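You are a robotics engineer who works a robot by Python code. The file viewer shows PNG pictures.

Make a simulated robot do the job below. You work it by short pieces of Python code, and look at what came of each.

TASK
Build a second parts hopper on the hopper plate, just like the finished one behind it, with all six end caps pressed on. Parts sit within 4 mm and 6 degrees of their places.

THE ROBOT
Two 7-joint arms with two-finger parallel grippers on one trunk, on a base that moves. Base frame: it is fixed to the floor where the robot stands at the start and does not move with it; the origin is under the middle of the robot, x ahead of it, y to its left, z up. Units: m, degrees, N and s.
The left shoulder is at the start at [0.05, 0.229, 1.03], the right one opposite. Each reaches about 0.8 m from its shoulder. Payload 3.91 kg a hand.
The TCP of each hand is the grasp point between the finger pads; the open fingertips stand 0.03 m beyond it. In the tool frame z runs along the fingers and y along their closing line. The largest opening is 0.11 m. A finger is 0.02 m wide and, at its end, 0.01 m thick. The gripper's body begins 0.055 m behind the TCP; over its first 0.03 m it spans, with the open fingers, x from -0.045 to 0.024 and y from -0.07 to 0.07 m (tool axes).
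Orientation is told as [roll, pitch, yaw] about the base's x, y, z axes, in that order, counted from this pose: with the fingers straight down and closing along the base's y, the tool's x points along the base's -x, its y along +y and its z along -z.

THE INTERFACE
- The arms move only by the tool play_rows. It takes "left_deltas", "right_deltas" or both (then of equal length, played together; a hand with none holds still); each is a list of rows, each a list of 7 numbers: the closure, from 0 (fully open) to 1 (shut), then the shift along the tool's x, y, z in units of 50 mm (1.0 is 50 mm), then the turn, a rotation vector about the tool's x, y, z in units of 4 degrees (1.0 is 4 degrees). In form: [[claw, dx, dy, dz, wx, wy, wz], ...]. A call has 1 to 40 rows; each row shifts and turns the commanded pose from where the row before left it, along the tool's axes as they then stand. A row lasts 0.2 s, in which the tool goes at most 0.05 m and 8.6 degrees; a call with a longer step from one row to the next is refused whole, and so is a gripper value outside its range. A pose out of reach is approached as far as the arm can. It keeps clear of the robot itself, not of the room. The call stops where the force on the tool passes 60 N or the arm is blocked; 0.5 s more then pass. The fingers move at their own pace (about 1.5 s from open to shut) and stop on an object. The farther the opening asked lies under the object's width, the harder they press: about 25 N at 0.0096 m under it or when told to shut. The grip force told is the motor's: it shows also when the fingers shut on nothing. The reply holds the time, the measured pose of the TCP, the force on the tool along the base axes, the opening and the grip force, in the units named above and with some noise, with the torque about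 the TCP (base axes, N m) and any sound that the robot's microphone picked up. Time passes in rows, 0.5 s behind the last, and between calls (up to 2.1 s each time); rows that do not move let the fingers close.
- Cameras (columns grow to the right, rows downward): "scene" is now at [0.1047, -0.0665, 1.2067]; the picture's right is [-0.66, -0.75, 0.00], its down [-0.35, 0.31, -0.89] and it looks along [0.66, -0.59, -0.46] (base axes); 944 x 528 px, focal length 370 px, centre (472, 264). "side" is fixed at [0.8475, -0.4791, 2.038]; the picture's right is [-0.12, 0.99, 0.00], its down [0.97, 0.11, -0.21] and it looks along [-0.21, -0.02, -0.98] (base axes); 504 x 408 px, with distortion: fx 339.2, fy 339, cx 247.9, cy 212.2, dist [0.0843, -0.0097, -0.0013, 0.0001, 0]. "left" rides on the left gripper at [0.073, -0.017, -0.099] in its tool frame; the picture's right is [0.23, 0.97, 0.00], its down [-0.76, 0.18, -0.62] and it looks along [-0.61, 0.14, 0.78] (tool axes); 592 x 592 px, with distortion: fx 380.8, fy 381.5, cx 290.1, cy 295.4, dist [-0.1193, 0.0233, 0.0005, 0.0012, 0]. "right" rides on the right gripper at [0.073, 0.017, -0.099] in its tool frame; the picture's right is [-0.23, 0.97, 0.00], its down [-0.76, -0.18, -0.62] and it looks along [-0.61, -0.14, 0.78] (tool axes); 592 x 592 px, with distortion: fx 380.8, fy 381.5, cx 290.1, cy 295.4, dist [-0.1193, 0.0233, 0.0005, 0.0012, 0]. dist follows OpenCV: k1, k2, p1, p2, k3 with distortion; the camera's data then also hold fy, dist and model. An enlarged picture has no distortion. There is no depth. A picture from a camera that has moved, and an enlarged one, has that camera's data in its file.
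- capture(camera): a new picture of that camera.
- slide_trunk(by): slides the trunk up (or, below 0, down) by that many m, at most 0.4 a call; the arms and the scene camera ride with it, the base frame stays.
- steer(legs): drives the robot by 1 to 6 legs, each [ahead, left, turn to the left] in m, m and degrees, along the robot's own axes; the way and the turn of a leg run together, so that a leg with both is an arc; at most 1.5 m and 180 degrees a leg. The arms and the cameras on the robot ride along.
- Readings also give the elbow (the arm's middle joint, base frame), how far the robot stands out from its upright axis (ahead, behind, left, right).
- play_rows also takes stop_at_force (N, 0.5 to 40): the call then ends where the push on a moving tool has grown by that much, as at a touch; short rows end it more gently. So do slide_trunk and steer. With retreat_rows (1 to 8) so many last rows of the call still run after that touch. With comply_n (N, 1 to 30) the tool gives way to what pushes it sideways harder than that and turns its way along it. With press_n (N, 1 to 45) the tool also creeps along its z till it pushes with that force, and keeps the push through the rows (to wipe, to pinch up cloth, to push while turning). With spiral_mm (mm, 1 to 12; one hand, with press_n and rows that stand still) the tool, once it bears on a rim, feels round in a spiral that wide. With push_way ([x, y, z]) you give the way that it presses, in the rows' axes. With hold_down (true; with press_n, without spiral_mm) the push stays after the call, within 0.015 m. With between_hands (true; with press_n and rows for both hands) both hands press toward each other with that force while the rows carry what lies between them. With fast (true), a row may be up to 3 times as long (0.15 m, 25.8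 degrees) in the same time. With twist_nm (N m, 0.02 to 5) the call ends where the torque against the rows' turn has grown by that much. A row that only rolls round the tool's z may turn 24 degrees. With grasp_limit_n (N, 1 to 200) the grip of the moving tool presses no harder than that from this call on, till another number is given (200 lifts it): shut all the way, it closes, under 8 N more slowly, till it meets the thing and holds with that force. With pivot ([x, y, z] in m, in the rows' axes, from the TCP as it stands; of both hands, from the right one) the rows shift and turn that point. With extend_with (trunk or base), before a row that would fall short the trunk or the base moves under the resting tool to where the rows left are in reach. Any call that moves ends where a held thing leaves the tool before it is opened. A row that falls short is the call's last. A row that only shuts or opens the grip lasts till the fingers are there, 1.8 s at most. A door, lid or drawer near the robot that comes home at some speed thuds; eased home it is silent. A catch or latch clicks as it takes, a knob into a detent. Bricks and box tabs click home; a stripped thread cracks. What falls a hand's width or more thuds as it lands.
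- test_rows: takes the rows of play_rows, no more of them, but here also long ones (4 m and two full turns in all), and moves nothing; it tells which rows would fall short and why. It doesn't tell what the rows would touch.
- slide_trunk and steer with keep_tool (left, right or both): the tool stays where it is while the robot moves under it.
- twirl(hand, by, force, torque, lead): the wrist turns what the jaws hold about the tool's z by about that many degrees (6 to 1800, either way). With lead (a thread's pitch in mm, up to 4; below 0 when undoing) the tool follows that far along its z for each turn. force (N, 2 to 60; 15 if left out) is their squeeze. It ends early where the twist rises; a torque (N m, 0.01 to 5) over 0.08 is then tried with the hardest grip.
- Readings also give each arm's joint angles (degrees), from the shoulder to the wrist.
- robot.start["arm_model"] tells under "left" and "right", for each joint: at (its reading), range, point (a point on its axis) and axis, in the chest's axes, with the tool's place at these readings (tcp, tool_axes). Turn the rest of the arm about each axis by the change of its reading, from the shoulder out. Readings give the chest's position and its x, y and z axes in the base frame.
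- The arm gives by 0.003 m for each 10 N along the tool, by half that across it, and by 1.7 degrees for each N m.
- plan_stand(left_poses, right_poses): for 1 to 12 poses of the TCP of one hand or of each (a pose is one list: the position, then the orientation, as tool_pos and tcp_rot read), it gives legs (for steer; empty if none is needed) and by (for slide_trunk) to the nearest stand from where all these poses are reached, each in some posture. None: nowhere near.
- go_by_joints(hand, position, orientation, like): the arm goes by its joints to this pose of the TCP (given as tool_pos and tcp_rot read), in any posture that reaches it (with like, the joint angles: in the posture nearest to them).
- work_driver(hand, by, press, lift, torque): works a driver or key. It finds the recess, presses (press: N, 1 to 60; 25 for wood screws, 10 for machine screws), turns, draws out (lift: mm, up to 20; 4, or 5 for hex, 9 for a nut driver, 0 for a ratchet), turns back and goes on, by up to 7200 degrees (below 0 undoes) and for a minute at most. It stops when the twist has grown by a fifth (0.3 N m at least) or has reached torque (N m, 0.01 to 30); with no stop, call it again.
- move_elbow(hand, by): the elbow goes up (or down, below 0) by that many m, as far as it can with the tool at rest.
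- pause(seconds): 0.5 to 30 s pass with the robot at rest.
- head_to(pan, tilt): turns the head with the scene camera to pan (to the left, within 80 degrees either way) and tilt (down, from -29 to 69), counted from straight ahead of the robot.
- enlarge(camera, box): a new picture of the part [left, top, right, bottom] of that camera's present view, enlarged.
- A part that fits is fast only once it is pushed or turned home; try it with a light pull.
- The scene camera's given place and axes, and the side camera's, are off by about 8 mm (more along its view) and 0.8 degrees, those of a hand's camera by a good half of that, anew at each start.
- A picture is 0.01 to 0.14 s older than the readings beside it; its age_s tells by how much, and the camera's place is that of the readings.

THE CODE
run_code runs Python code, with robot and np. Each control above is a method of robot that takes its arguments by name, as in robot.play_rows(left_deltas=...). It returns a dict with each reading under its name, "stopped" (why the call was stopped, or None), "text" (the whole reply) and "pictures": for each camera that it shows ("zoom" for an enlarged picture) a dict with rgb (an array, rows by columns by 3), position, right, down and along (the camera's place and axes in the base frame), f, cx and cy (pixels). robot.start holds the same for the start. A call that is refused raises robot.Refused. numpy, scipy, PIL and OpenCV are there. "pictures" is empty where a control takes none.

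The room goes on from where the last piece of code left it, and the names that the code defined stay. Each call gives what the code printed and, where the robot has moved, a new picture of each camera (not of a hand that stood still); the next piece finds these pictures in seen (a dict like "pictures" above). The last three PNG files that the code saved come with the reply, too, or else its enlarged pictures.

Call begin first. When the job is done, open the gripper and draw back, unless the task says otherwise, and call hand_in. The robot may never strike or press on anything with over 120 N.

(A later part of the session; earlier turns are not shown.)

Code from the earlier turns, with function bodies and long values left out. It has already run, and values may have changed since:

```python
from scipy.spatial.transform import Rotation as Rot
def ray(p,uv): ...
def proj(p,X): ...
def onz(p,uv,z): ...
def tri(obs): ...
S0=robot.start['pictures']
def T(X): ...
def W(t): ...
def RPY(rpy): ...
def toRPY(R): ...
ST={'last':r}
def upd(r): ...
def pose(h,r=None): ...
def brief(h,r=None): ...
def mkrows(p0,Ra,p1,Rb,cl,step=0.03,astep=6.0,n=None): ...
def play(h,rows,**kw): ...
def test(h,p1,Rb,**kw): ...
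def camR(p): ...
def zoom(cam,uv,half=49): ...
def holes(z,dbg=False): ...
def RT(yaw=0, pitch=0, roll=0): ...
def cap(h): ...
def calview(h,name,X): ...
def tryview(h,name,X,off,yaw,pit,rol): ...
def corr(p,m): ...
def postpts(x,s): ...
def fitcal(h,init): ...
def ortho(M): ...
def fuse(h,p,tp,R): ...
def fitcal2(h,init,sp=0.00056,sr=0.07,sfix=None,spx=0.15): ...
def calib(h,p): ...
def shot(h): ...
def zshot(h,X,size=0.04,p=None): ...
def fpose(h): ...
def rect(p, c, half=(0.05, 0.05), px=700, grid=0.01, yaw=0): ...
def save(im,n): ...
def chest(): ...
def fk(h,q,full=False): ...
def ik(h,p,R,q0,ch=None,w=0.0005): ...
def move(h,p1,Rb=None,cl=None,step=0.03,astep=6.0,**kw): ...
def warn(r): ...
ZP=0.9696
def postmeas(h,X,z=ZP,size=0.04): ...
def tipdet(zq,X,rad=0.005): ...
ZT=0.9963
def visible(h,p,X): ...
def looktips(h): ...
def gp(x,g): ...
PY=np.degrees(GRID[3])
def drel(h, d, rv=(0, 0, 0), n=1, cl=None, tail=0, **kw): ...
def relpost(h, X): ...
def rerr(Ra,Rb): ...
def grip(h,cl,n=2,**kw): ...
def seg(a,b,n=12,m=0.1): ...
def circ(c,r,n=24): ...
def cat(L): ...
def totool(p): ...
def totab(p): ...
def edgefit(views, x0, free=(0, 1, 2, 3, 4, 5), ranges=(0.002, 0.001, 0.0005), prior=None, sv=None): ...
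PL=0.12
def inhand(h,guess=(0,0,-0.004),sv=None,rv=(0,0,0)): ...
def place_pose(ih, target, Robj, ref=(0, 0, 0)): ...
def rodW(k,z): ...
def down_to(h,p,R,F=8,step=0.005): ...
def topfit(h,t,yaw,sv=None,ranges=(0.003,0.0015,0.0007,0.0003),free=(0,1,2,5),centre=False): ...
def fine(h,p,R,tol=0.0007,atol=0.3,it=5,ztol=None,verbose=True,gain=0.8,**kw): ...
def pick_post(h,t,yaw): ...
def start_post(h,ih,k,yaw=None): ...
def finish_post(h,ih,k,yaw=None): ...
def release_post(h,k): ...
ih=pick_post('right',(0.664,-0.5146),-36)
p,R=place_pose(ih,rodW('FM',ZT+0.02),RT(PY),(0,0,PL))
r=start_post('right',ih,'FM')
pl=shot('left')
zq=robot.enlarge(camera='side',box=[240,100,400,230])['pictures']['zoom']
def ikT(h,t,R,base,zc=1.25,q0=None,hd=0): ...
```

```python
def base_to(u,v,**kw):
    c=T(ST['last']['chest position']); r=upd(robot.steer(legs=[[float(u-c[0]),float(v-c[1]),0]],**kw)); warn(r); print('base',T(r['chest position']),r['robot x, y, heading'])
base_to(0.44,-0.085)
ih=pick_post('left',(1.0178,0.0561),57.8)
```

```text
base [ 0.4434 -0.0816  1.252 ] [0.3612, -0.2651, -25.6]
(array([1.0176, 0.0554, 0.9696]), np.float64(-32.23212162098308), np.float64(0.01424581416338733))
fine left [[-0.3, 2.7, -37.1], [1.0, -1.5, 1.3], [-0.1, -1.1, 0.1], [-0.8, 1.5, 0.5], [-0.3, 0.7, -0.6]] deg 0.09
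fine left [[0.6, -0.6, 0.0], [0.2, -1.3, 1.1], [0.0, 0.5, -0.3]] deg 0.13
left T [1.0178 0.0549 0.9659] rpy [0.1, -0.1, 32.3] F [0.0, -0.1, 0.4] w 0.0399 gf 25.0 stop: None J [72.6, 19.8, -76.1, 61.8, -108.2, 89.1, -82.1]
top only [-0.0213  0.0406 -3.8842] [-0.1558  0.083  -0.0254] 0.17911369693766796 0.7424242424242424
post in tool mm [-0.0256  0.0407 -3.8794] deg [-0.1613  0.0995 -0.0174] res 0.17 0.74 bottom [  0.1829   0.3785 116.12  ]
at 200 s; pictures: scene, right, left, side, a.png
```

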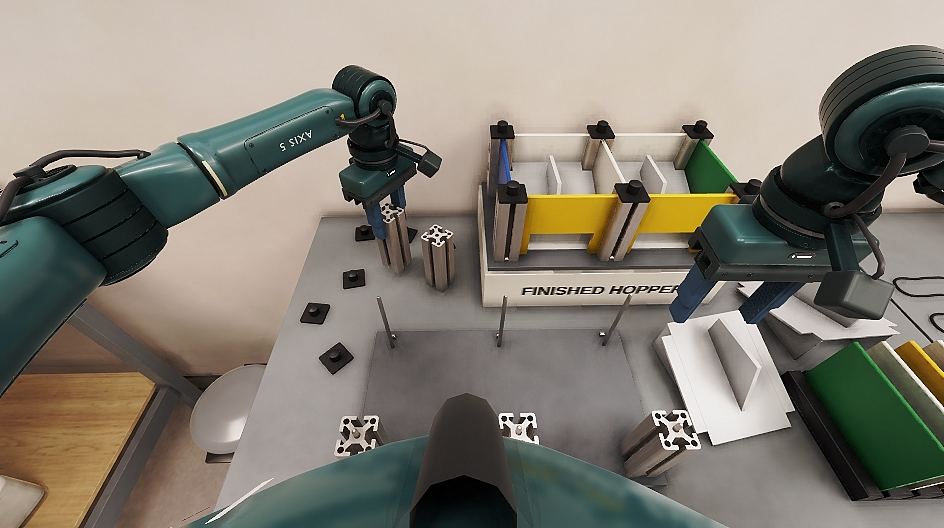

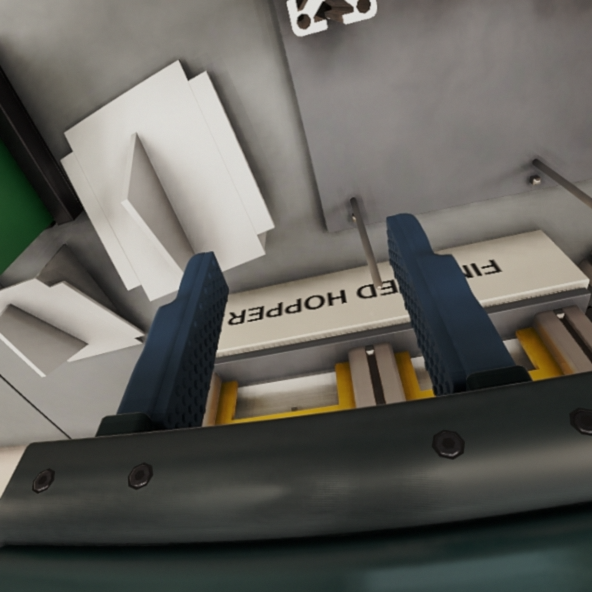

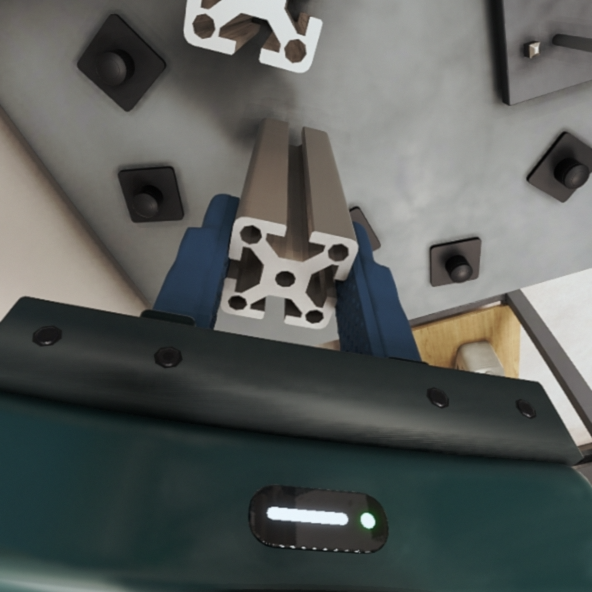

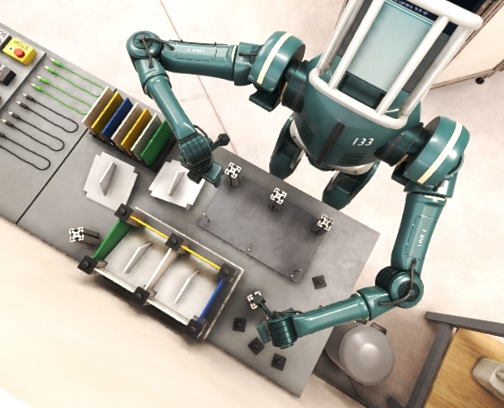

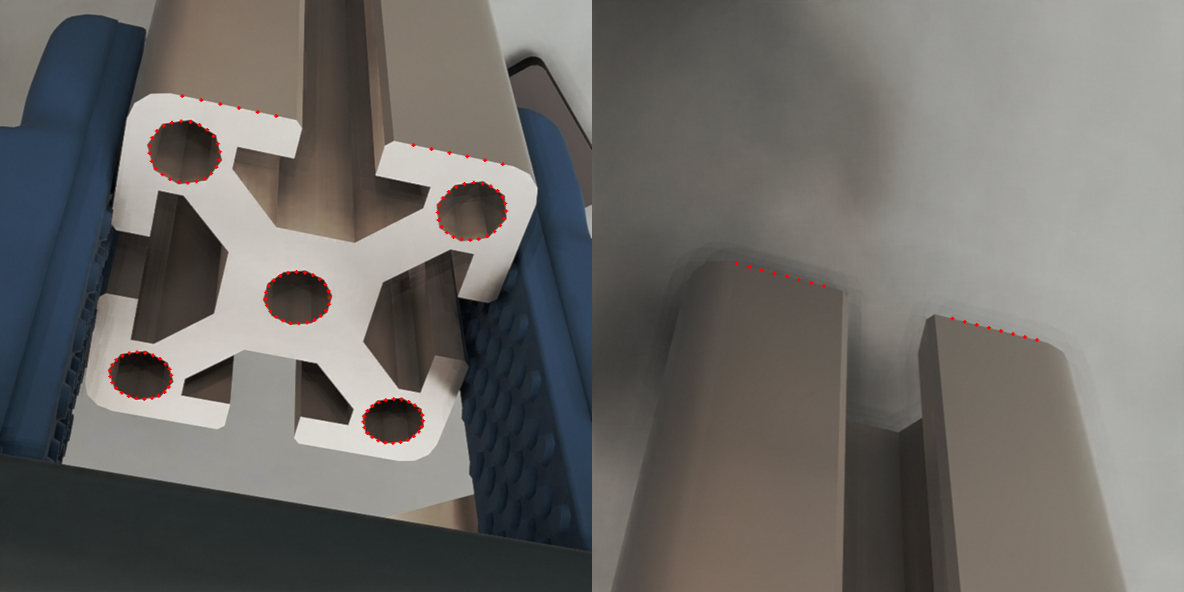

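```python
r=start_post('left',ih,'BL')
if not r['stopped']:
    zb=finish_post('left',ih,'BL')
    if zb<0.864:
        release_post('left','BL')
        move('left',W([0.97,-0.005,1.07]),RT(-20)); brief('left')
        print(postmeas('left',W([0.9986,-0.026,ZP])))
        pl=shot('left')
        sc2=robot.capture(camera='scene')['pictures']['scene']
        for uv in [(495,203),(498,185),(490,137)]: print(T(onz(sc2,uv,1.085)))
```

```text
fine left [[3.0, -1.1, -16.2], [-1.2, -0.5, 0.8], [-0.8, -0.3, -0.7], [-0.5, -0.3, 0.1]] deg 0.17
left T [0.8511 0.0391 1.1164] rpy [-0.2, 0.0, -23.7] F [0.3, -0.6, -2.5] w 0.0399 gf 25.1 stop: None J [89.8, 37.0, -79.2, 110.8, -86.3, 99.8, -104.1]
at [0.8496 0.0383 1.0958] err [0.8833 0.381  0.6034] F [ 0.7693  0.4777 -0.5   ] M [ 0.0357 -0.0051 -0.01  ] None
at [0.8507 0.0383 1.0558] err [-0.1488  0.2914  0.3259] F [-0.4014  2.4676 -1.7   ] M [ 0.1514 -0.0386  0.    ] None
at [0.8507 0.0389 1.016 ] err [-0.2126 -0.2831  0.0956] F [-0.2945  3.4049 -1.7   ] M [ 0.0804 -0.006   0.02  ] None
at [0.8526 0.0392 0.9911] err [-2.1218 -0.5796 -0.0255] F [ 0.0873  4.6949 -0.3   ] M [0.5064 0.0532 0.01  ] None
  >> stopped in row 7 (left hand): the force on the tool changed by as much as was asked; the commanded pose now lies on the row's line, as far along as the tool got
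at [0.8516 0.0389 0.9838] err [-1.1247 -0.2181 -9.1814] F [ 0.0623  3.3535 -3.    ] M [-0.0447  0.0008  0.    ] stopped in row 7 (left hand): the force on the tool changed by as much as was asked; the commanded pose now lies on the row's line, as far along as the tool got
bottom z 0.8676814844436548
at 215 s; pictures: scene, left, side
```

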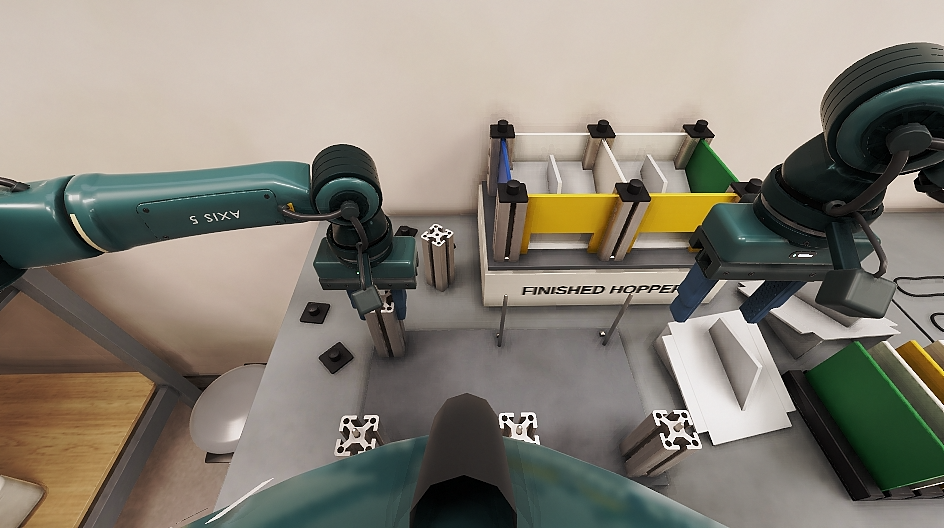

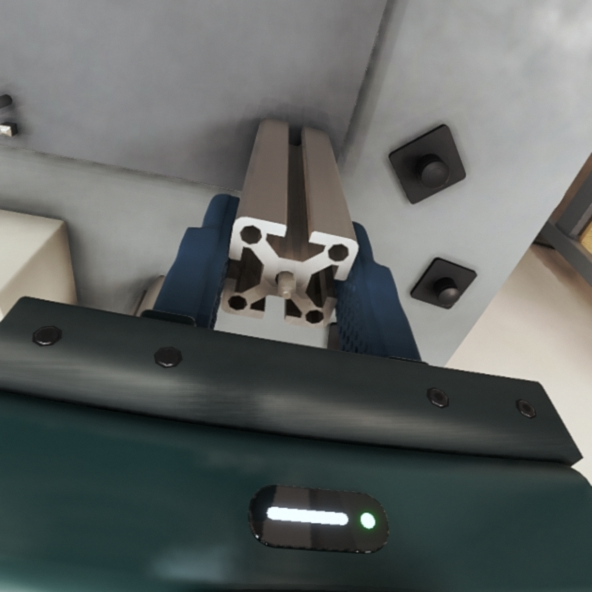

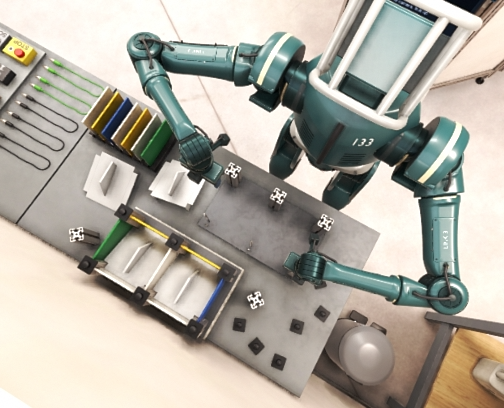

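```python
r=drel('left',(-0.0005,0.0008,0.001),tail=2); print(T(r['left_contact_force']),T(r['left_wrist_torque']),T(fpose('left')[0]))
r=drel('left',(0,0,-0.011),n=6,stop_at_force=10,comply_n=2); tm,Rm=fpose('left'); print(T(r['left_contact_force']),T(r['left_wrist_torque']),T(tm),toRPY(Rm))
zb=(tm+Rm@(ih[0]+ih[1]@[0,0,PL]))[2]; print(zb)
```

```text
[-0.2167  2.7772 -2.5   ] [0.1264 0.0603 0.02  ] [0.8508 0.0385 0.9838]
[-0.9694  3.1938  6.3   ] [0.3908 0.0867 0.02  ] [0.8515 0.0389 0.9775] [ -0.0423  -0.0608 -23.4315]
0.8614122477705337
at 217 s; pictures: scene, left, side
```

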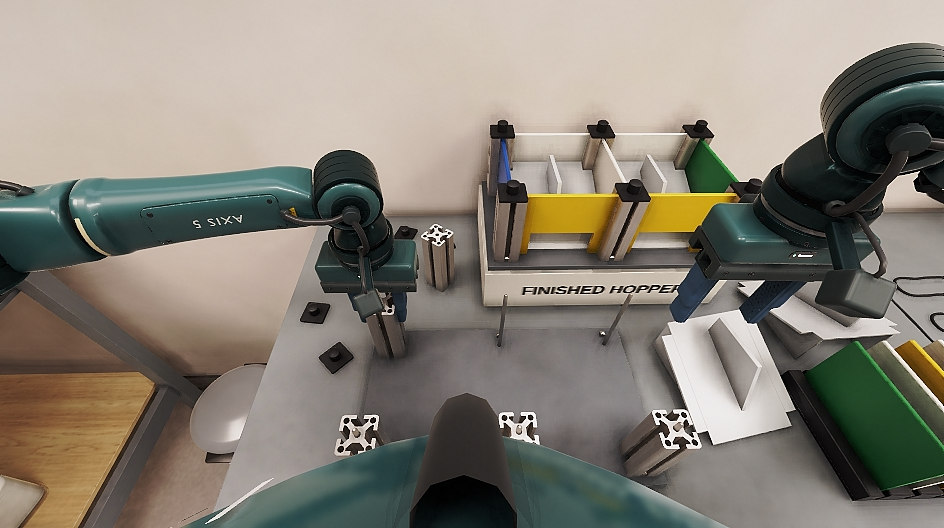

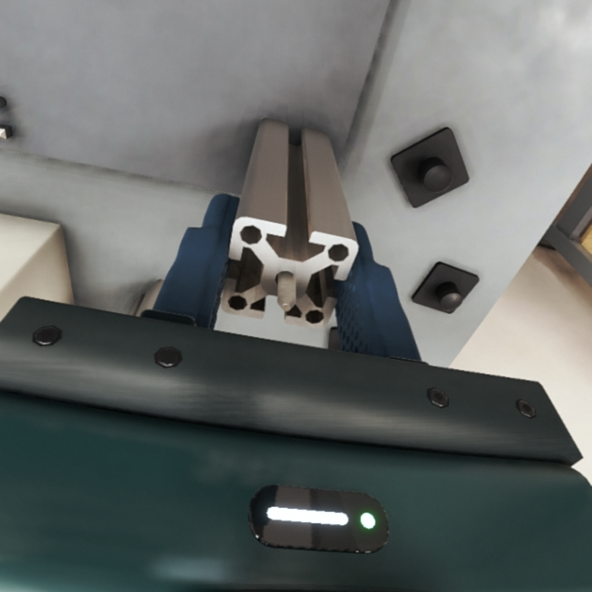

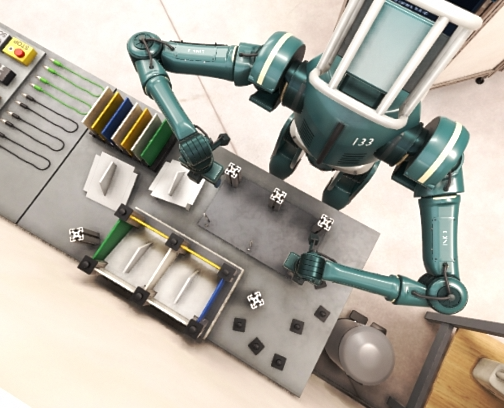

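```python
release_post('left','BL')
move('left',W([0.97,-0.005,1.07]),RT(-20)); brief('left')
print(postmeas('left',W([0.9986,-0.026,ZP])))
pl=shot('left')
sc2=robot.capture(camera='scene')['pictures']['scene']
for uv in [(495,203),(498,185),(490,137)]: print(T(onz(sc2,uv,1.085)))
```

```text
top [0.8502 0.0382 0.9819] deg [0.     0.     2.0808] 0.17 0.68
left T [ 0.9715 -0.0055  1.0693] rpy [0.1, -0.1, -45.4] F [-0.1, 0.7, 0.1] w 0.0642 gf 0.1 stop: None J [87.1, 19.9, -83.9, 76.6, -94.0, 94.2, -143.6]
(array([ 0.9984, -0.0266,  0.9696]), np.float64(-33.59682775072321), np.float64(0.014211195592484254))
[ 0.9427 -0.1126  1.085 ]
[ 0.9823 -0.1184  1.085 ]
[ 1.1124 -0.1113  1.085 ]
at 222 s; pictures: scene, left, side, b.png
```

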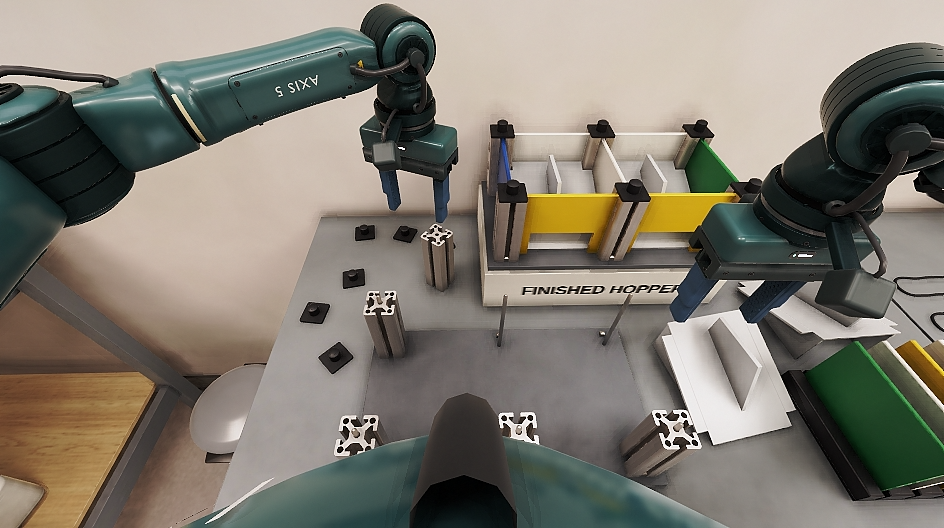

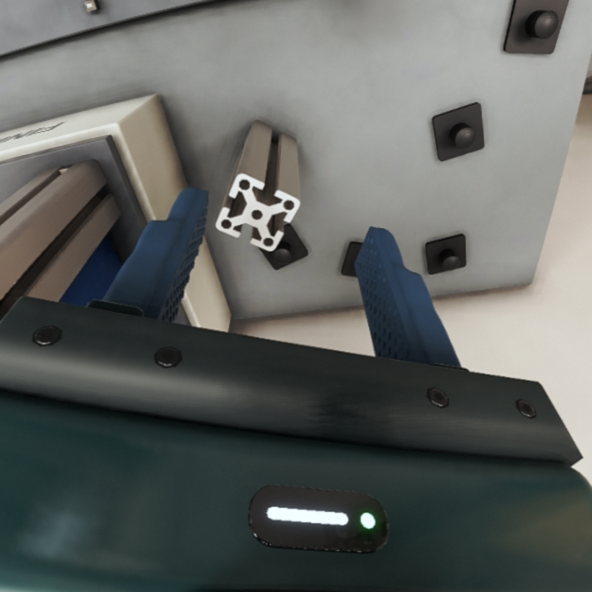

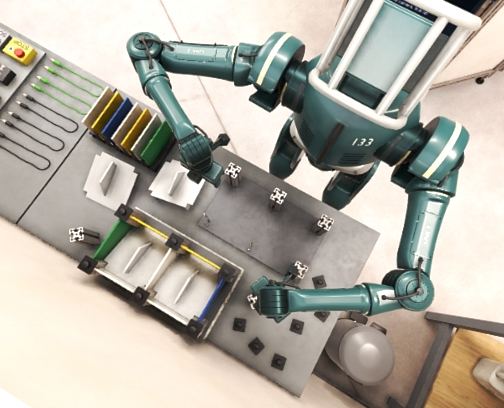

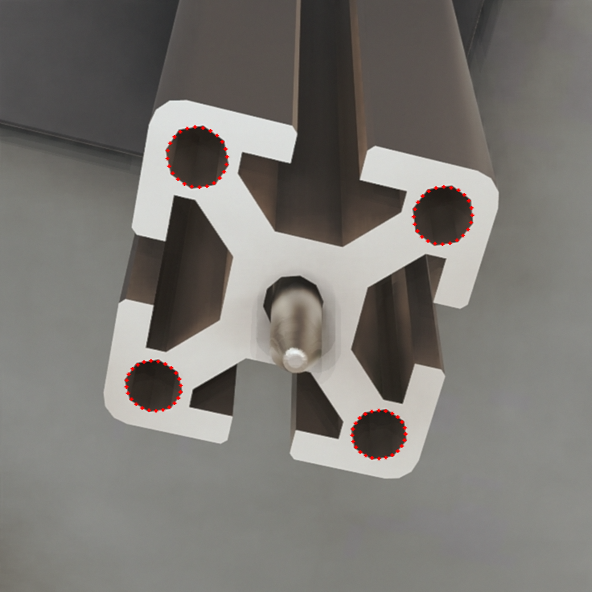

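```python
move('left',W([0.93,0.04,1.09]),RT(-20))
move('left',W([0.93,0.04,1.09]),RT(70),astep=8); move('left',W([0.95,0.02,1.08]),RT(146.4),astep=8); brief('left')
move('left',W([0.9984,-0.0266,1.06]),RT(146.4),stop_at_force=8); brief('left')
r=upd(robot.head_to(pan=0,tilt=40))
zq=zoom('scene',(460,230),90); save(zq['rgb'],'a')
```

```text
left T [0.9504 0.0204 1.0773] rpy [0.1, 0.0, 121.0] F [-0.4, 0.5, -0.9] w 0.0642 gf 0.2 stop: None J [87.6, 25.9, -82.5, 84.8, -92.5, 96.3, 25.0]
left T [ 0.9987 -0.0267  1.0577] rpy [0.1, -0.1, 120.8] F [0.8, -0.1, -0.4] w 0.0642 gf 0.1 stop: None J [87.0, 12.9, -84.1, 65.0, -94.8, 93.6, 18.0]
at 232 s; pictures: scene, left, side, a.png
```

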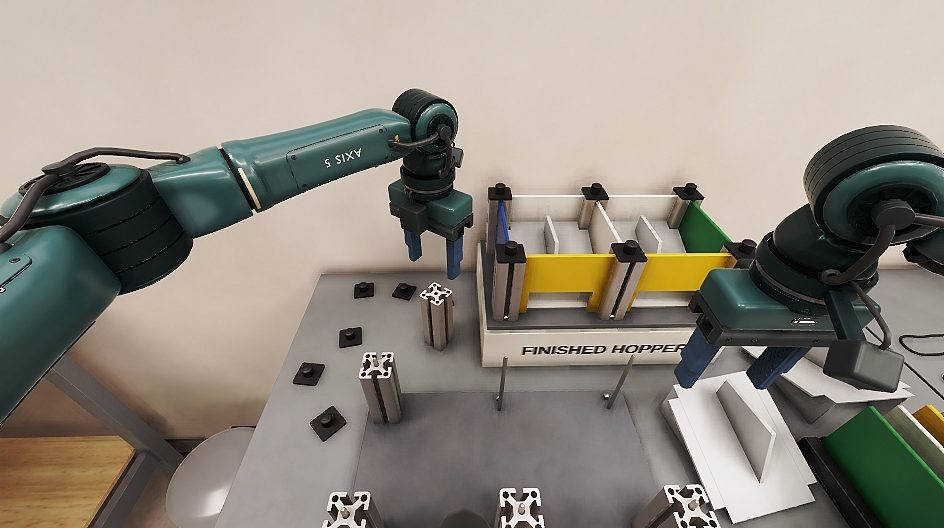

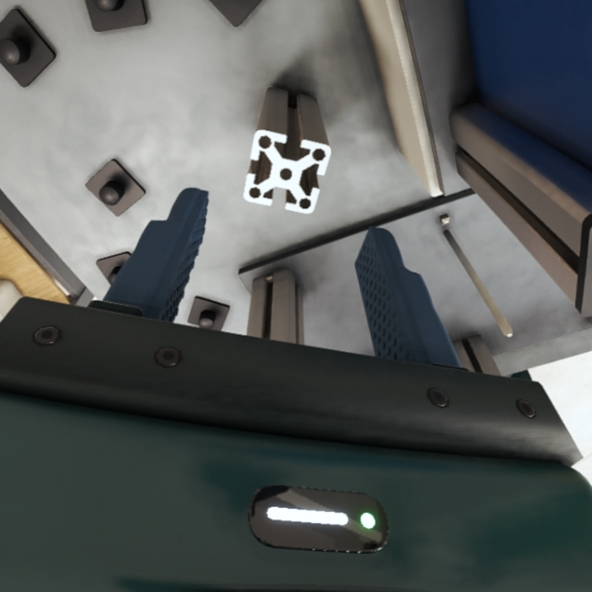

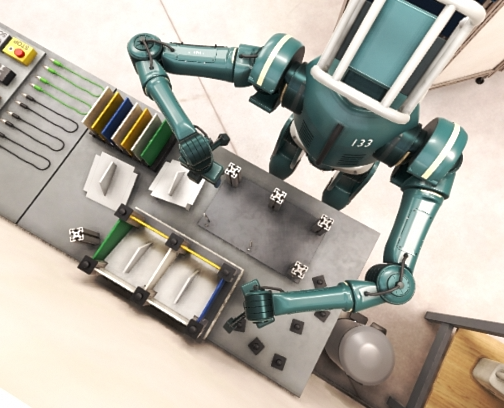

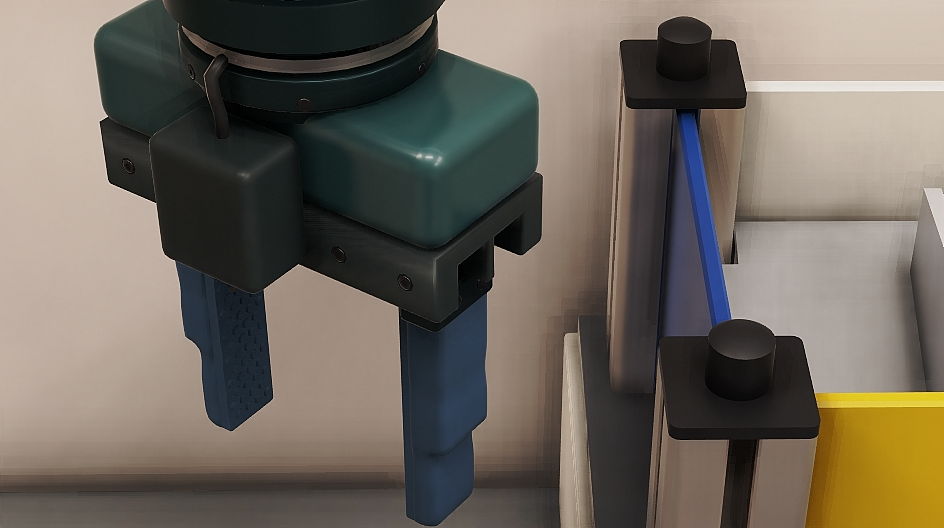

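```python
def finish_post(h,ih,k,yaw=None):
    yaw=PY if yaw is None else yaw
    for zb in [0.94,0.90,0.875]:
        p,R=place_pose(ih,rodW(k,zb),RT(yaw),(0,0,PL)); r=down_to(h,p,R,step=0.005)
        if r['stopped']: break
    else:
        r=drel(h,(0,0,-0.017),n=8,stop_at_force=10,comply_n=2); print(T(r[h+'_contact_force']))
    tm,Rm=fpose(h); zb=(tm+Rm@(ih[0]+ih[1]@[0,0,PL]))[2]; print('bottom z',zb)
    return zb
ih=pick_post('left',(0.9984,-0.0266),146.4)
p0,_=pose('left'); move('left',[p0[0],p0[1],1.14],step=0.025)
move('left',W([0.86,-0.02,1.14]),RT(146.4),step=0.025)
move('left',W([0.85,-0.05,1.14]),RT(75),astep=7);move('left',W([0.85,-0.08,1.14]),RT(PY),astep=7)
r=start_post('left',ih,'BM')
if not r['stopped']:
    zb=finish_post('left',ih,'BM')
    if zb<0.864: release_post('left','BM')
```

```text
(array([ 0.998 , -0.0267,  0.9696]), np.float64(-33.64854029336221), np.float64(0.014175737026261865))
fine left [[0.7, 0.3, -35.8], [-0.8, -0.3, -1.2]] deg 0.19
fine left [[0.6, 0.0, -1.8], [-0.1, 0.1, 0.6], [0.1, -0.1, -0.2]] deg 0.11
left T [ 0.9983 -0.0269  0.9667] rpy [-0.1, -0.1, 120.8] F [0.3, 0.8, 0.2] w 0.0397 gf 24.9 stop: None J [79.0, 11.6, -88.1, 61.6, -99.5, 84.9, 16.6]
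top only [-0.5324  0.0761 -3.6501] [-0.0636  0.247  -0.034 ] 0.3418007521431837 0.7196969696969697
post in tool mm [-0.5267  0.0761 -3.6578] deg [-0.0656  0.2555 -0.0173] res 0.19 0.75 bottom [  0.0084   0.2134 116.3409]
fine left [[-1.0, 0.8, -16.3], [-0.6, -1.6, 1.9], [0.8, 0.6, -0.2], [0.5, 0.6, 0.3], [1.1, -0.2, -0.7], [-1.1, 0.5, -1.4]] deg 0.37
left T [ 0.8571 -0.1314  1.1174] rpy [-0.2, 0.0, -23.8] F [0.0, -0.9, -1.6] w 0.0397 gf 24.5 stop: None J [92.9, 6.5, -82.3, 89.0, -87.2, 97.9, -95.5]
at [ 0.8565 -0.1304  1.0962] err [-0.6666 -0.3541  0.4656] F [-0.2666  0.0944 -2.1   ] M [0.0064 0.1028 0.03  ] None
at [ 0.8561 -0.1302  1.0575] err [-0.3227 -0.5213 -1.1641] F [ 2.5578  0.4445 -1.2   ] M [ 0.0728 -0.1758  0.02  ] None
at [ 0.8555 -0.1305  1.0171] err [ 0.2736 -0.2376 -0.7202] F [ 4.4423 -1.6481  0.    ] M [-0.1096 -0.1187 -0.03  ] None
at [ 0.8562 -0.1302  0.9875] err [-0.4193 -0.5683  3.811 ] F [ 3.0314 -0.5484 -0.5   ] M [-0.0283 -0.08   -0.03  ] None
  >> stopped in row 8 (left hand): the force on the tool changed by as much as was asked; the commanded pose now lies on the row's line, as far along as the tool got
[ 0.4943  0.125  -2.1   ]
bottom z 0.8609809842863094
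top [ 0.8566 -0.1289  0.9819] deg [0.     0.     1.7212] 0.15 0.72
at 265 s; pictures: scene, left, side, a.png, b.png
```

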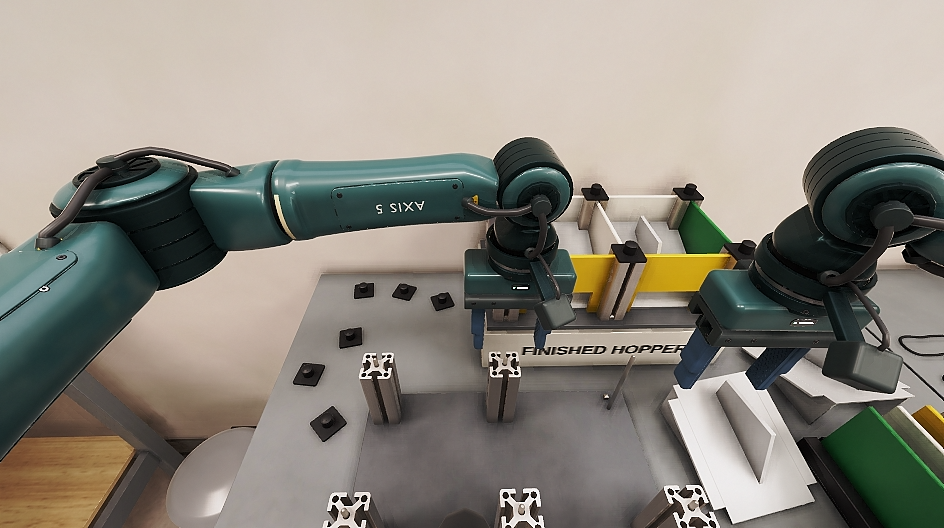

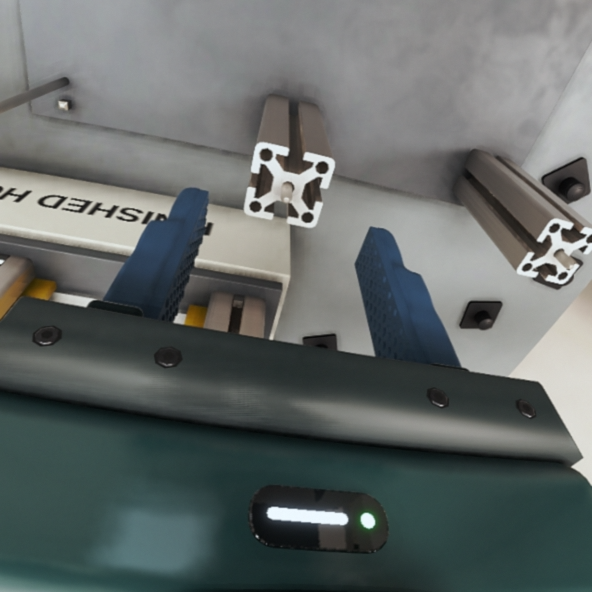

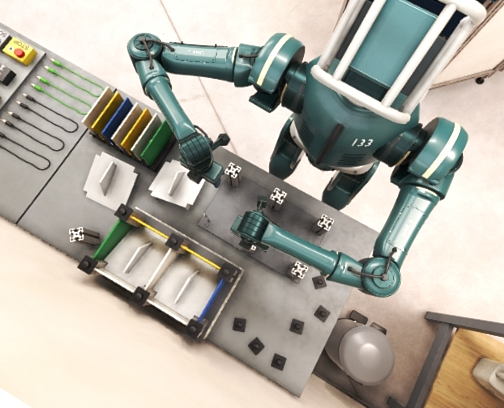

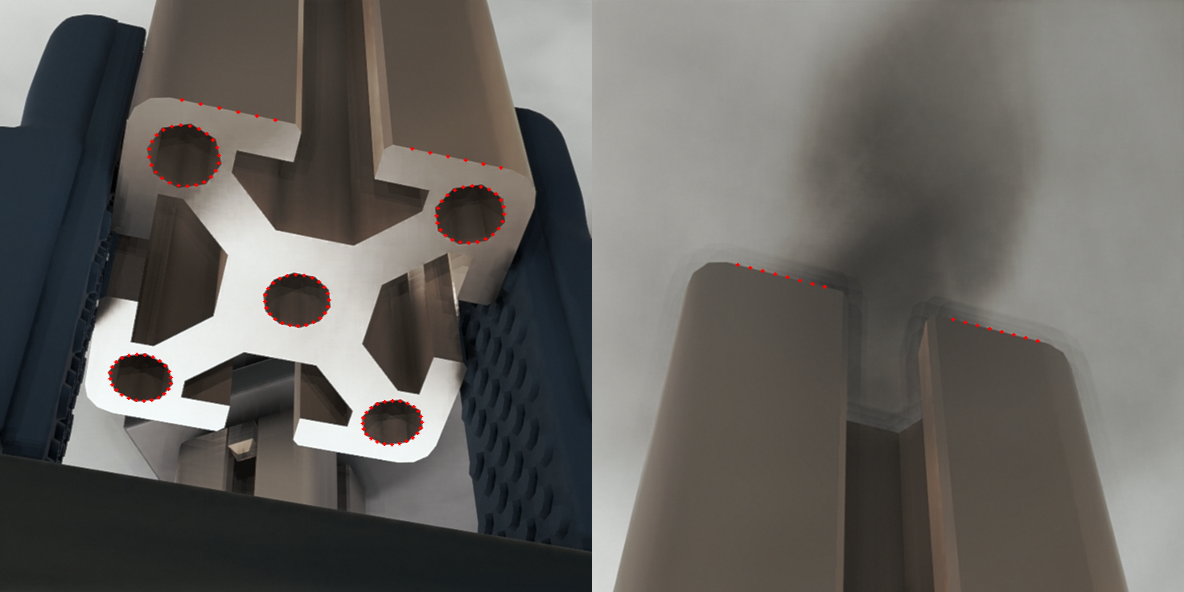

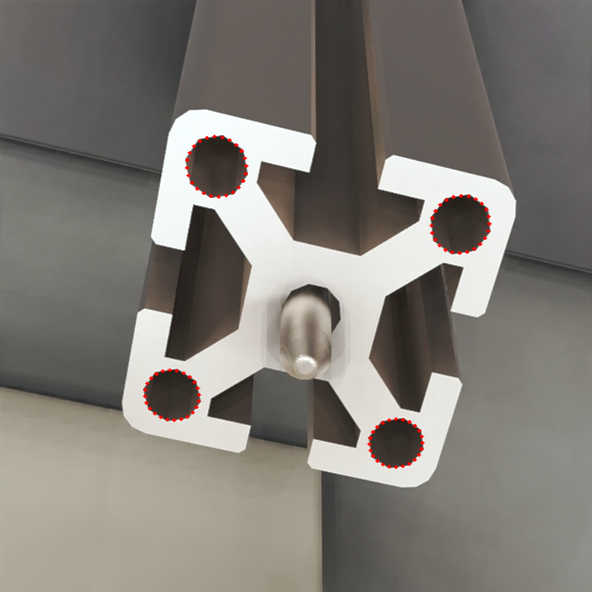

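```python
move('left',W([0.80,-0.05,1.10]),RT(0)); move('left',W([0.78,0.16,1.12]),RT(0))
move('right',W([0.80,-0.33,1.12]),RT(0))
base_to(0.455,-0.40)
t=test('right',W([1.0,-0.62,1.09]),RT(0,15))['text'];print(t)
move('right',W([0.9,-0.64,1.10]),RT(0,5)); pr3=shot('right')
move('right',W([1.02,-0.63,1.07]),RT(0,15)); brief('right')
print(postmeas('right',W([1.12,-0.60,ZP])))
```

```text
base [ 0.4548 -0.4018  1.2466] [0.2384, -0.5535, -25.8]
every row is in reach
right T [ 1.0188 -0.6293  1.0718] rpy [0.2, -15.0, -25.5] F [0.4, -0.4, 0.4] w 0.064 gf 0.1 stop: None J [84.0, 42.8, -80.7, 88.4, -105.1, 84.3, -135.0]
None
at 275 s; pictures: scene, right, left, side, 546_zoom.png
```

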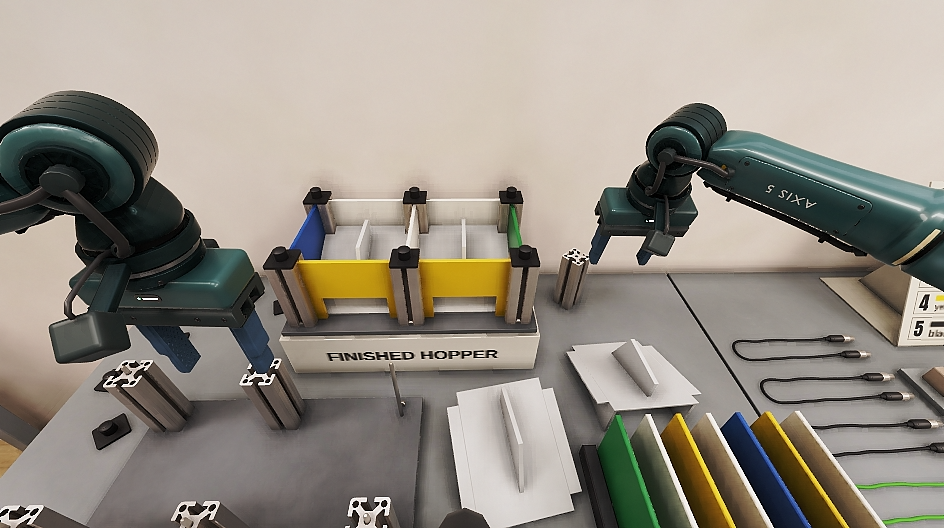

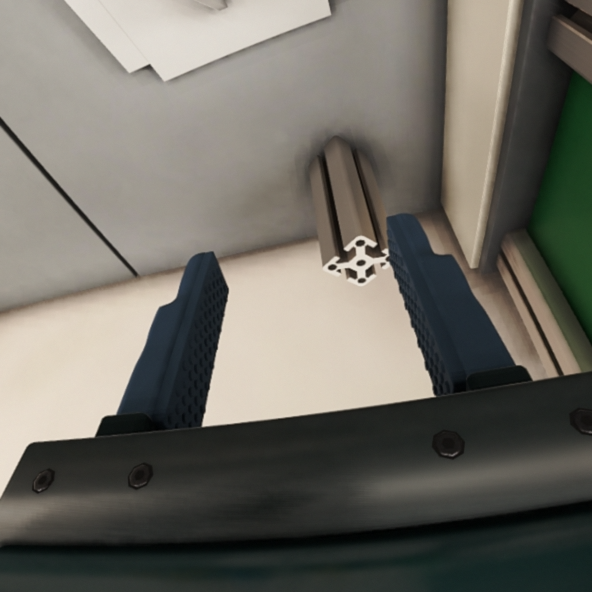

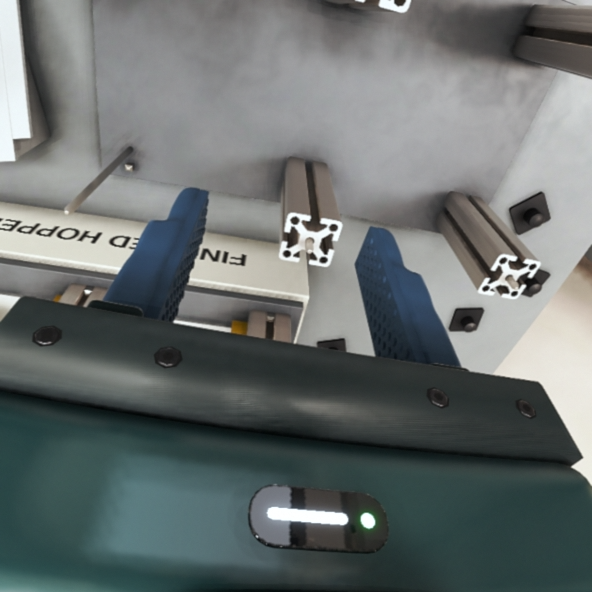

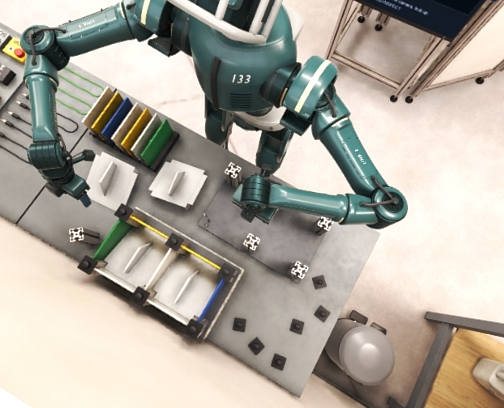

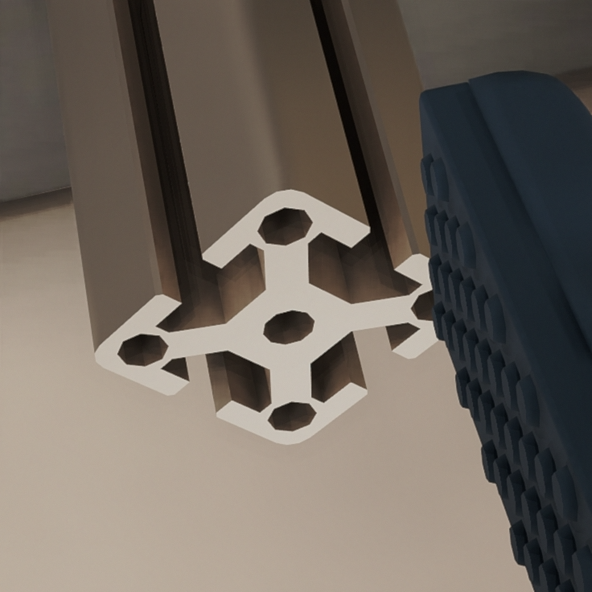

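```python
zq=zshot('right',W([1.12,-0.60,ZP]))
P=np.array([T(onz(zq,u,ZP)) for u in [(288,327),(285,227),(142,350),(292,416)]]); print(P)
d=P[1:]-P[0]; print(np.degrees(np.arctan2(d[:,1],d[:,0])))
pr4=shot('right')
print('table back',T(onz(pr4,(137,275),0.8495)),T(onz(pr4,(310,238),0.8495)),'pedestal base',T(onz(pr4,(441,205),0.8495)),T(onz(pr4,(446,20),0.8495)))
print('ped top',T(onz(pr4,(478,265),0.95)),T(onz(pr4,(520,5),0.95)))
def RP(yaw,pit):
    # yaw about the vertical, then lean about the closing line
    return RT(yaw)@Rot.from_euler('y',-pit,degrees=True).as_matrix()
print(T(RP(0,20)[:,2]))
c=T(ST['last']['chest position'])
for y in [35,-55]:
  for pit in [0,10,20,30]:
    print(y,pit,ikT('right',(1.125,-0.6,0.966),RP(y,pit),c[:2]),ikT('right',(1.125,-0.6,1.04),RP(y,pit),c[:2]))
```

```text
[[ 1.1255 -0.6011  0.9696]
 [ 1.1055 -0.6001  0.9696]
 [ 1.1246 -0.6212  0.9696]
 [ 1.1456 -0.6019  0.9696]]
[177.1593 -92.4175  -2.2939]
table back [ 1.2162 -0.8514  0.8495] [ 1.2134 -0.6423  0.8495] pedestal base [ 1.2018 -0.5029  0.8495] [ 1.0261 -0.5117  0.8495]
ped top [ 1.1784 -0.5043  0.95  ] [ 0.9885 -0.5133  0.95  ]
[ 0.342  -0.     -0.9397]
35 0 (array([  88.,   18., -108.,   51.,  -90.,   67., -171.]), np.float64(53.6)) (array([  93.,   20., -103.,   53.,  -90.,   75., -171.]), np.float64(53.2))
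35 10 (array([  88.,   23., -109.,   56.,  -90.,   58., -171.]), np.float64(41.7)) (array([  93.,   25., -103.,   59.,  -90.,   67., -171.]), np.float64(41.6))
35 20 (array([  89.,   27., -111.,   61.,  -90.,   48., -171.]), np.float64(31.7)) (array([  94.,   30., -105.,   65.,  -90.,   57., -171.]), np.float64(31.8))
35 30 (array([  89.,   31., -114.,   66.,  -90.,   36., -171.]), np.float64(23.5)) (array([  94.,   34., -107.,   70.,  -90.,   46., -171.]), np.float64(23.6))
-55 0 (array([  81.,    1.,  -79.,    8., -102.,   79., -118.]), np.float64(11.8)) (array([  87.,    1.,  -76.,    8., -104.,   87., -119.]), np.float64(7.2))
-55 10 (array([  80.,   -1.,  -83.,    8., -108.,   77., -114.]), np.float64(0.7)) (array([  86.,    6.,  -82.,   24., -108.,   87., -107.]), np.float64(0.0))
-55 20 (array([  79.,    7.,  -87.,   31., -117.,   78.,  -98.]), np.float64(0.0)) (array([  86.,   10.,  -86.,   38., -115.,   86.,  -97.]), np.float64(0.0))
-55 30 (array([  78.,    9.,  -91.,   39., -126.,   79.,  -88.]), np.float64(0.0)) (array([  85.,   12.,  -89.,   45., -124.,   87.,  -89.]), np.float64(0.0))
at 275 s; pictures: 549_zoom.png
```

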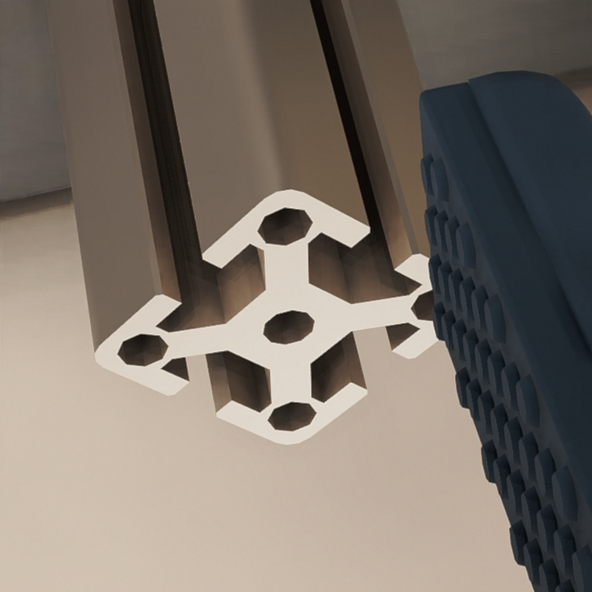

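```python
q0=np.array([84,30,-80,60,-105,84,-20.])
for pit in [-15,-20,-25,-30]:
    print(pit,ikT('right',(1.1255,-0.601,0.966),RP(-137.5,pit),c[:2],q0=q0),ikT('right',(1.1255,-0.601,1.06),RP(-137.5,pit),c[:2],q0=q0))
    for cc in [c[:2],(0.44,-0.3)]:
        print('   ',ikT('right',(0.862,-0.30,1.135),RP(-178,pit),cc,q0=q0),ikT('right',(0.862,-0.30,0.977),RP(-178,pit),cc,q0=q0))
move('right',W([0.95,-0.66,1.10]),RT(-60),astep=7); move('right',W([0.97,-0.66,1.09]),RP(-137.5,-22),astep=7); brief('right')
move('right',W([1.09,-0.635,1.06]),RP(-137.5,-22),stop_at_force=8); brief('right')
print(postmeas('right',W([1.1255,-0.601,ZP])))
```

```text
-15 (array([  76.,   17.,  -75.,   35., -100.,   72.,  -27.]), np.float64(0.0)) (array([ 84.,  20., -74.,  41., -98.,  81., -23.]), np.float64(0.0))
    (array([  87.,   -4.,  -74.,   91., -109.,  106.,   88.]), np.float64(0.0)) (array([  62.,   -3.,  -78.,   90., -134.,  100.,   82.]), np.float64(0.0))
    (array([  87.,   15.,  -74.,  106., -104.,  104.,   84.]), np.float64(0.0)) (array([  61.,   15.,  -75.,  105., -131.,  100.,   78.]), np.float64(0.0))
-20 (array([ 74.,  22., -74.,  42., -99.,  67., -25.]), np.float64(0.0)) (array([ 82.,  24., -73.,  48., -98.,  77., -21.]), np.float64(0.0))
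    (array([  84.,   -4.,  -73.,   94., -116.,  109.,   88.]), np.float64(0.0)) (array([  60.,   -3.,  -78.,   93., -141.,  101.,   82.]), np.float64(0.0))
    (array([  83.,   15.,  -71.,  109., -112.,  107.,   85.]), np.float64(0.0)) (array([  58.,   15.,  -74.,  107., -139.,  101.,   78.]), np.float64(0.0))
-25 (array([ 72.,  25., -72.,  48., -98.,  63., -24.]), np.float64(0.0)) (array([ 80.,  28., -71.,  53., -97.,  72., -20.]), np.float64(0.0))
    (array([  80.,   -5.,  -71.,   97., -125.,  112.,   87.]), np.float64(0.0)) (array([  57.,   -3.,  -78.,   95., -148.,  102.,   82.]), np.float64(0.0))
    (array([  79.,   14.,  -69.,  112., -120.,  111.,   84.]), np.float64(0.0)) (array([  55.,   15.,  -74.,  110., -146.,  101.,   77.]), np.float64(0.0))
-30 (array([ 70.,  28., -71.,  52., -98.,  58., -24.]), np.float64(0.0)) (array([ 78.,  31., -70.,  58., -97.,  68., -19.]), np.float64(0.0))
    (array([  77.,   -6.,  -70.,  100., -132.,  114.,   87.]), np.float64(0.0)) (array([  55.,   -2.,  -79.,   97., -155.,  103.,   82.]), np.float64(0.0))
    (array([  75.,   13.,  -67.,  115., -128.,  114.,   83.]), np.float64(0.0)) (array([  52.,   15.,  -74.,  112., -154.,  102.,   77.]), np.float64(0.0))
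right T [ 0.9697 -0.6602  1.0884] rpy [0.5, 21.9, -162.7] F [-0.9, 0.4, 0.4] w 0.064 gf 0.0 stop: None J [76.4, 58.3, -69.8, 100.8, -95.2, 77.8, -2.0]
right T [ 1.088  -0.6324  1.0624] rpy [0.0, 21.8, -162.7] F [0.3, -0.3, 0.0] w 0.064 gf 0.0 stop: None J [78.7, 36.2, -71.4, 65.6, -97.3, 75.9, -16.1]
(array([ 1.1253, -0.6014,  0.9696]), np.float64(42.32734964229757), np.float64(0.014240046472061974))
at 285 s; pictures: scene, right, side, 555_zoom.png
```

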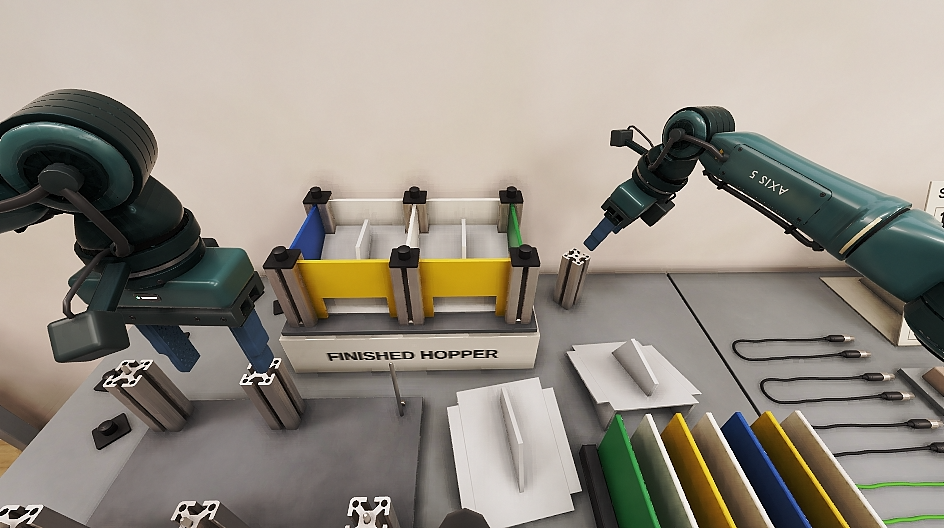

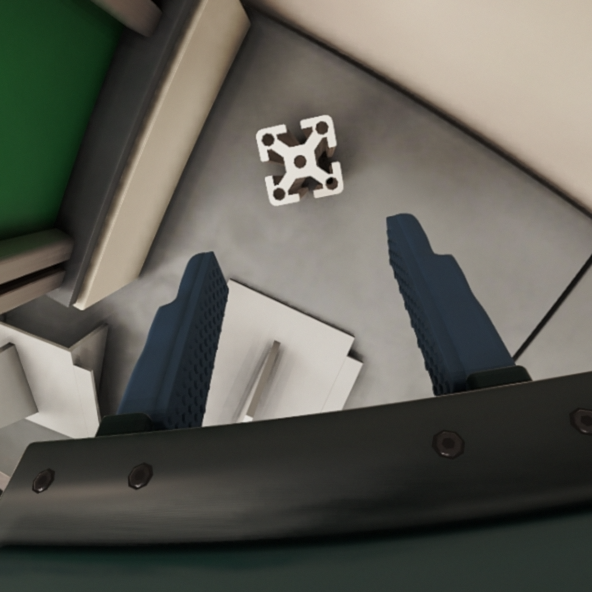

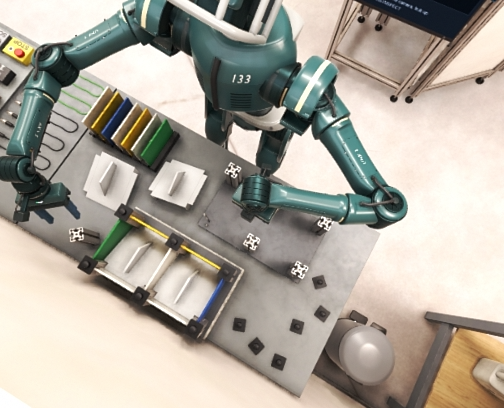

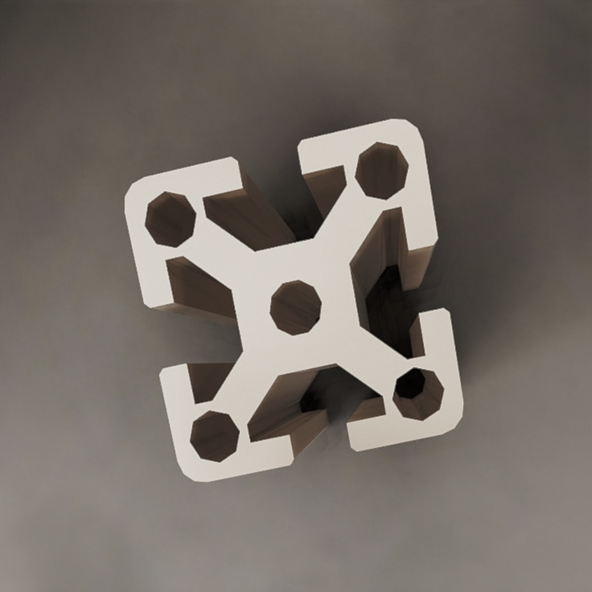

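```python
h='right'
X=W([1.1254,-0.6012,ZP]); Rg=RP(42.35-180,-18); pg=X+[0,0,-0.019]-0.013*Rg[:,2]
move(h,pg-0.06*Rg[:,2],Rg,stop_at_force=8)
fine(h,pg-0.045*Rg[:,2],Rg,tol=0.0012)
r=move(h,pg,Rg,step=0.01,stop_at_force=8); assert not r['stopped']
tm,Rm=fine(h,pg,Rg,tol=0.001)
grip(h,1.0);brief(h)
g=Rm.T@(X-tm); rv=Rot.from_matrix(Rm.T@RT(42.35-180)).as_rotvec(); print(g,np.degrees(rv))
drel(h,(0,0,0.03),n=4)
ih=inhand(h,guess=g,rv=rv,sv='a'); brief(h)
```

```text
fine right [[4.1, 1.5, -12.5], [-0.8, 0.7, 2.6], [-1.0, 0.3, -0.0], [-1.2, 1.1, -1.2], [-1.0, 1.5, 1.1], [-0.1, -1.1, -0.8]] deg 0.42
fine right [[-0.6, 1.0, 2.2], [-0.2, 0.5, -1.4]] deg 0.14
right T [ 1.1228 -0.6049  0.9654] rpy [0.0, 18.1, -163.3] F [-0.9, 0.2, 0.3] w 0.0398 gf 24.9 stop: None J [74.2, 21.1, -74.5, 41.6, -99.4, 68.7, -24.8]
[ 0.0057 -0.0005 -0.0036] [  0.0088 -18.1126  -0.0821]
top only [ 5.0489  0.1105 -3.7848] [ -0.0563 -18.2278   0.0211] 0.34192868249521535 0.6742424242424242
post in tool mm [ 5.0712  0.1157 -3.8153] deg [ -0.036  -18.1686   0.0253] res 0.17 0.7 bottom [-32.3465   0.1814 110.2019]
right T [ 1.1217 -0.604   0.9938] rpy [0.0, 18.1, -163.3] F [0.0, 0.3, -2.0] w 0.0398 gf 25.5 stop: None J [76.6, 22.5, -74.3, 44.8, -99.2, 71.7, -22.8]
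at 296 s; pictures: scene, right, side, a.png
```

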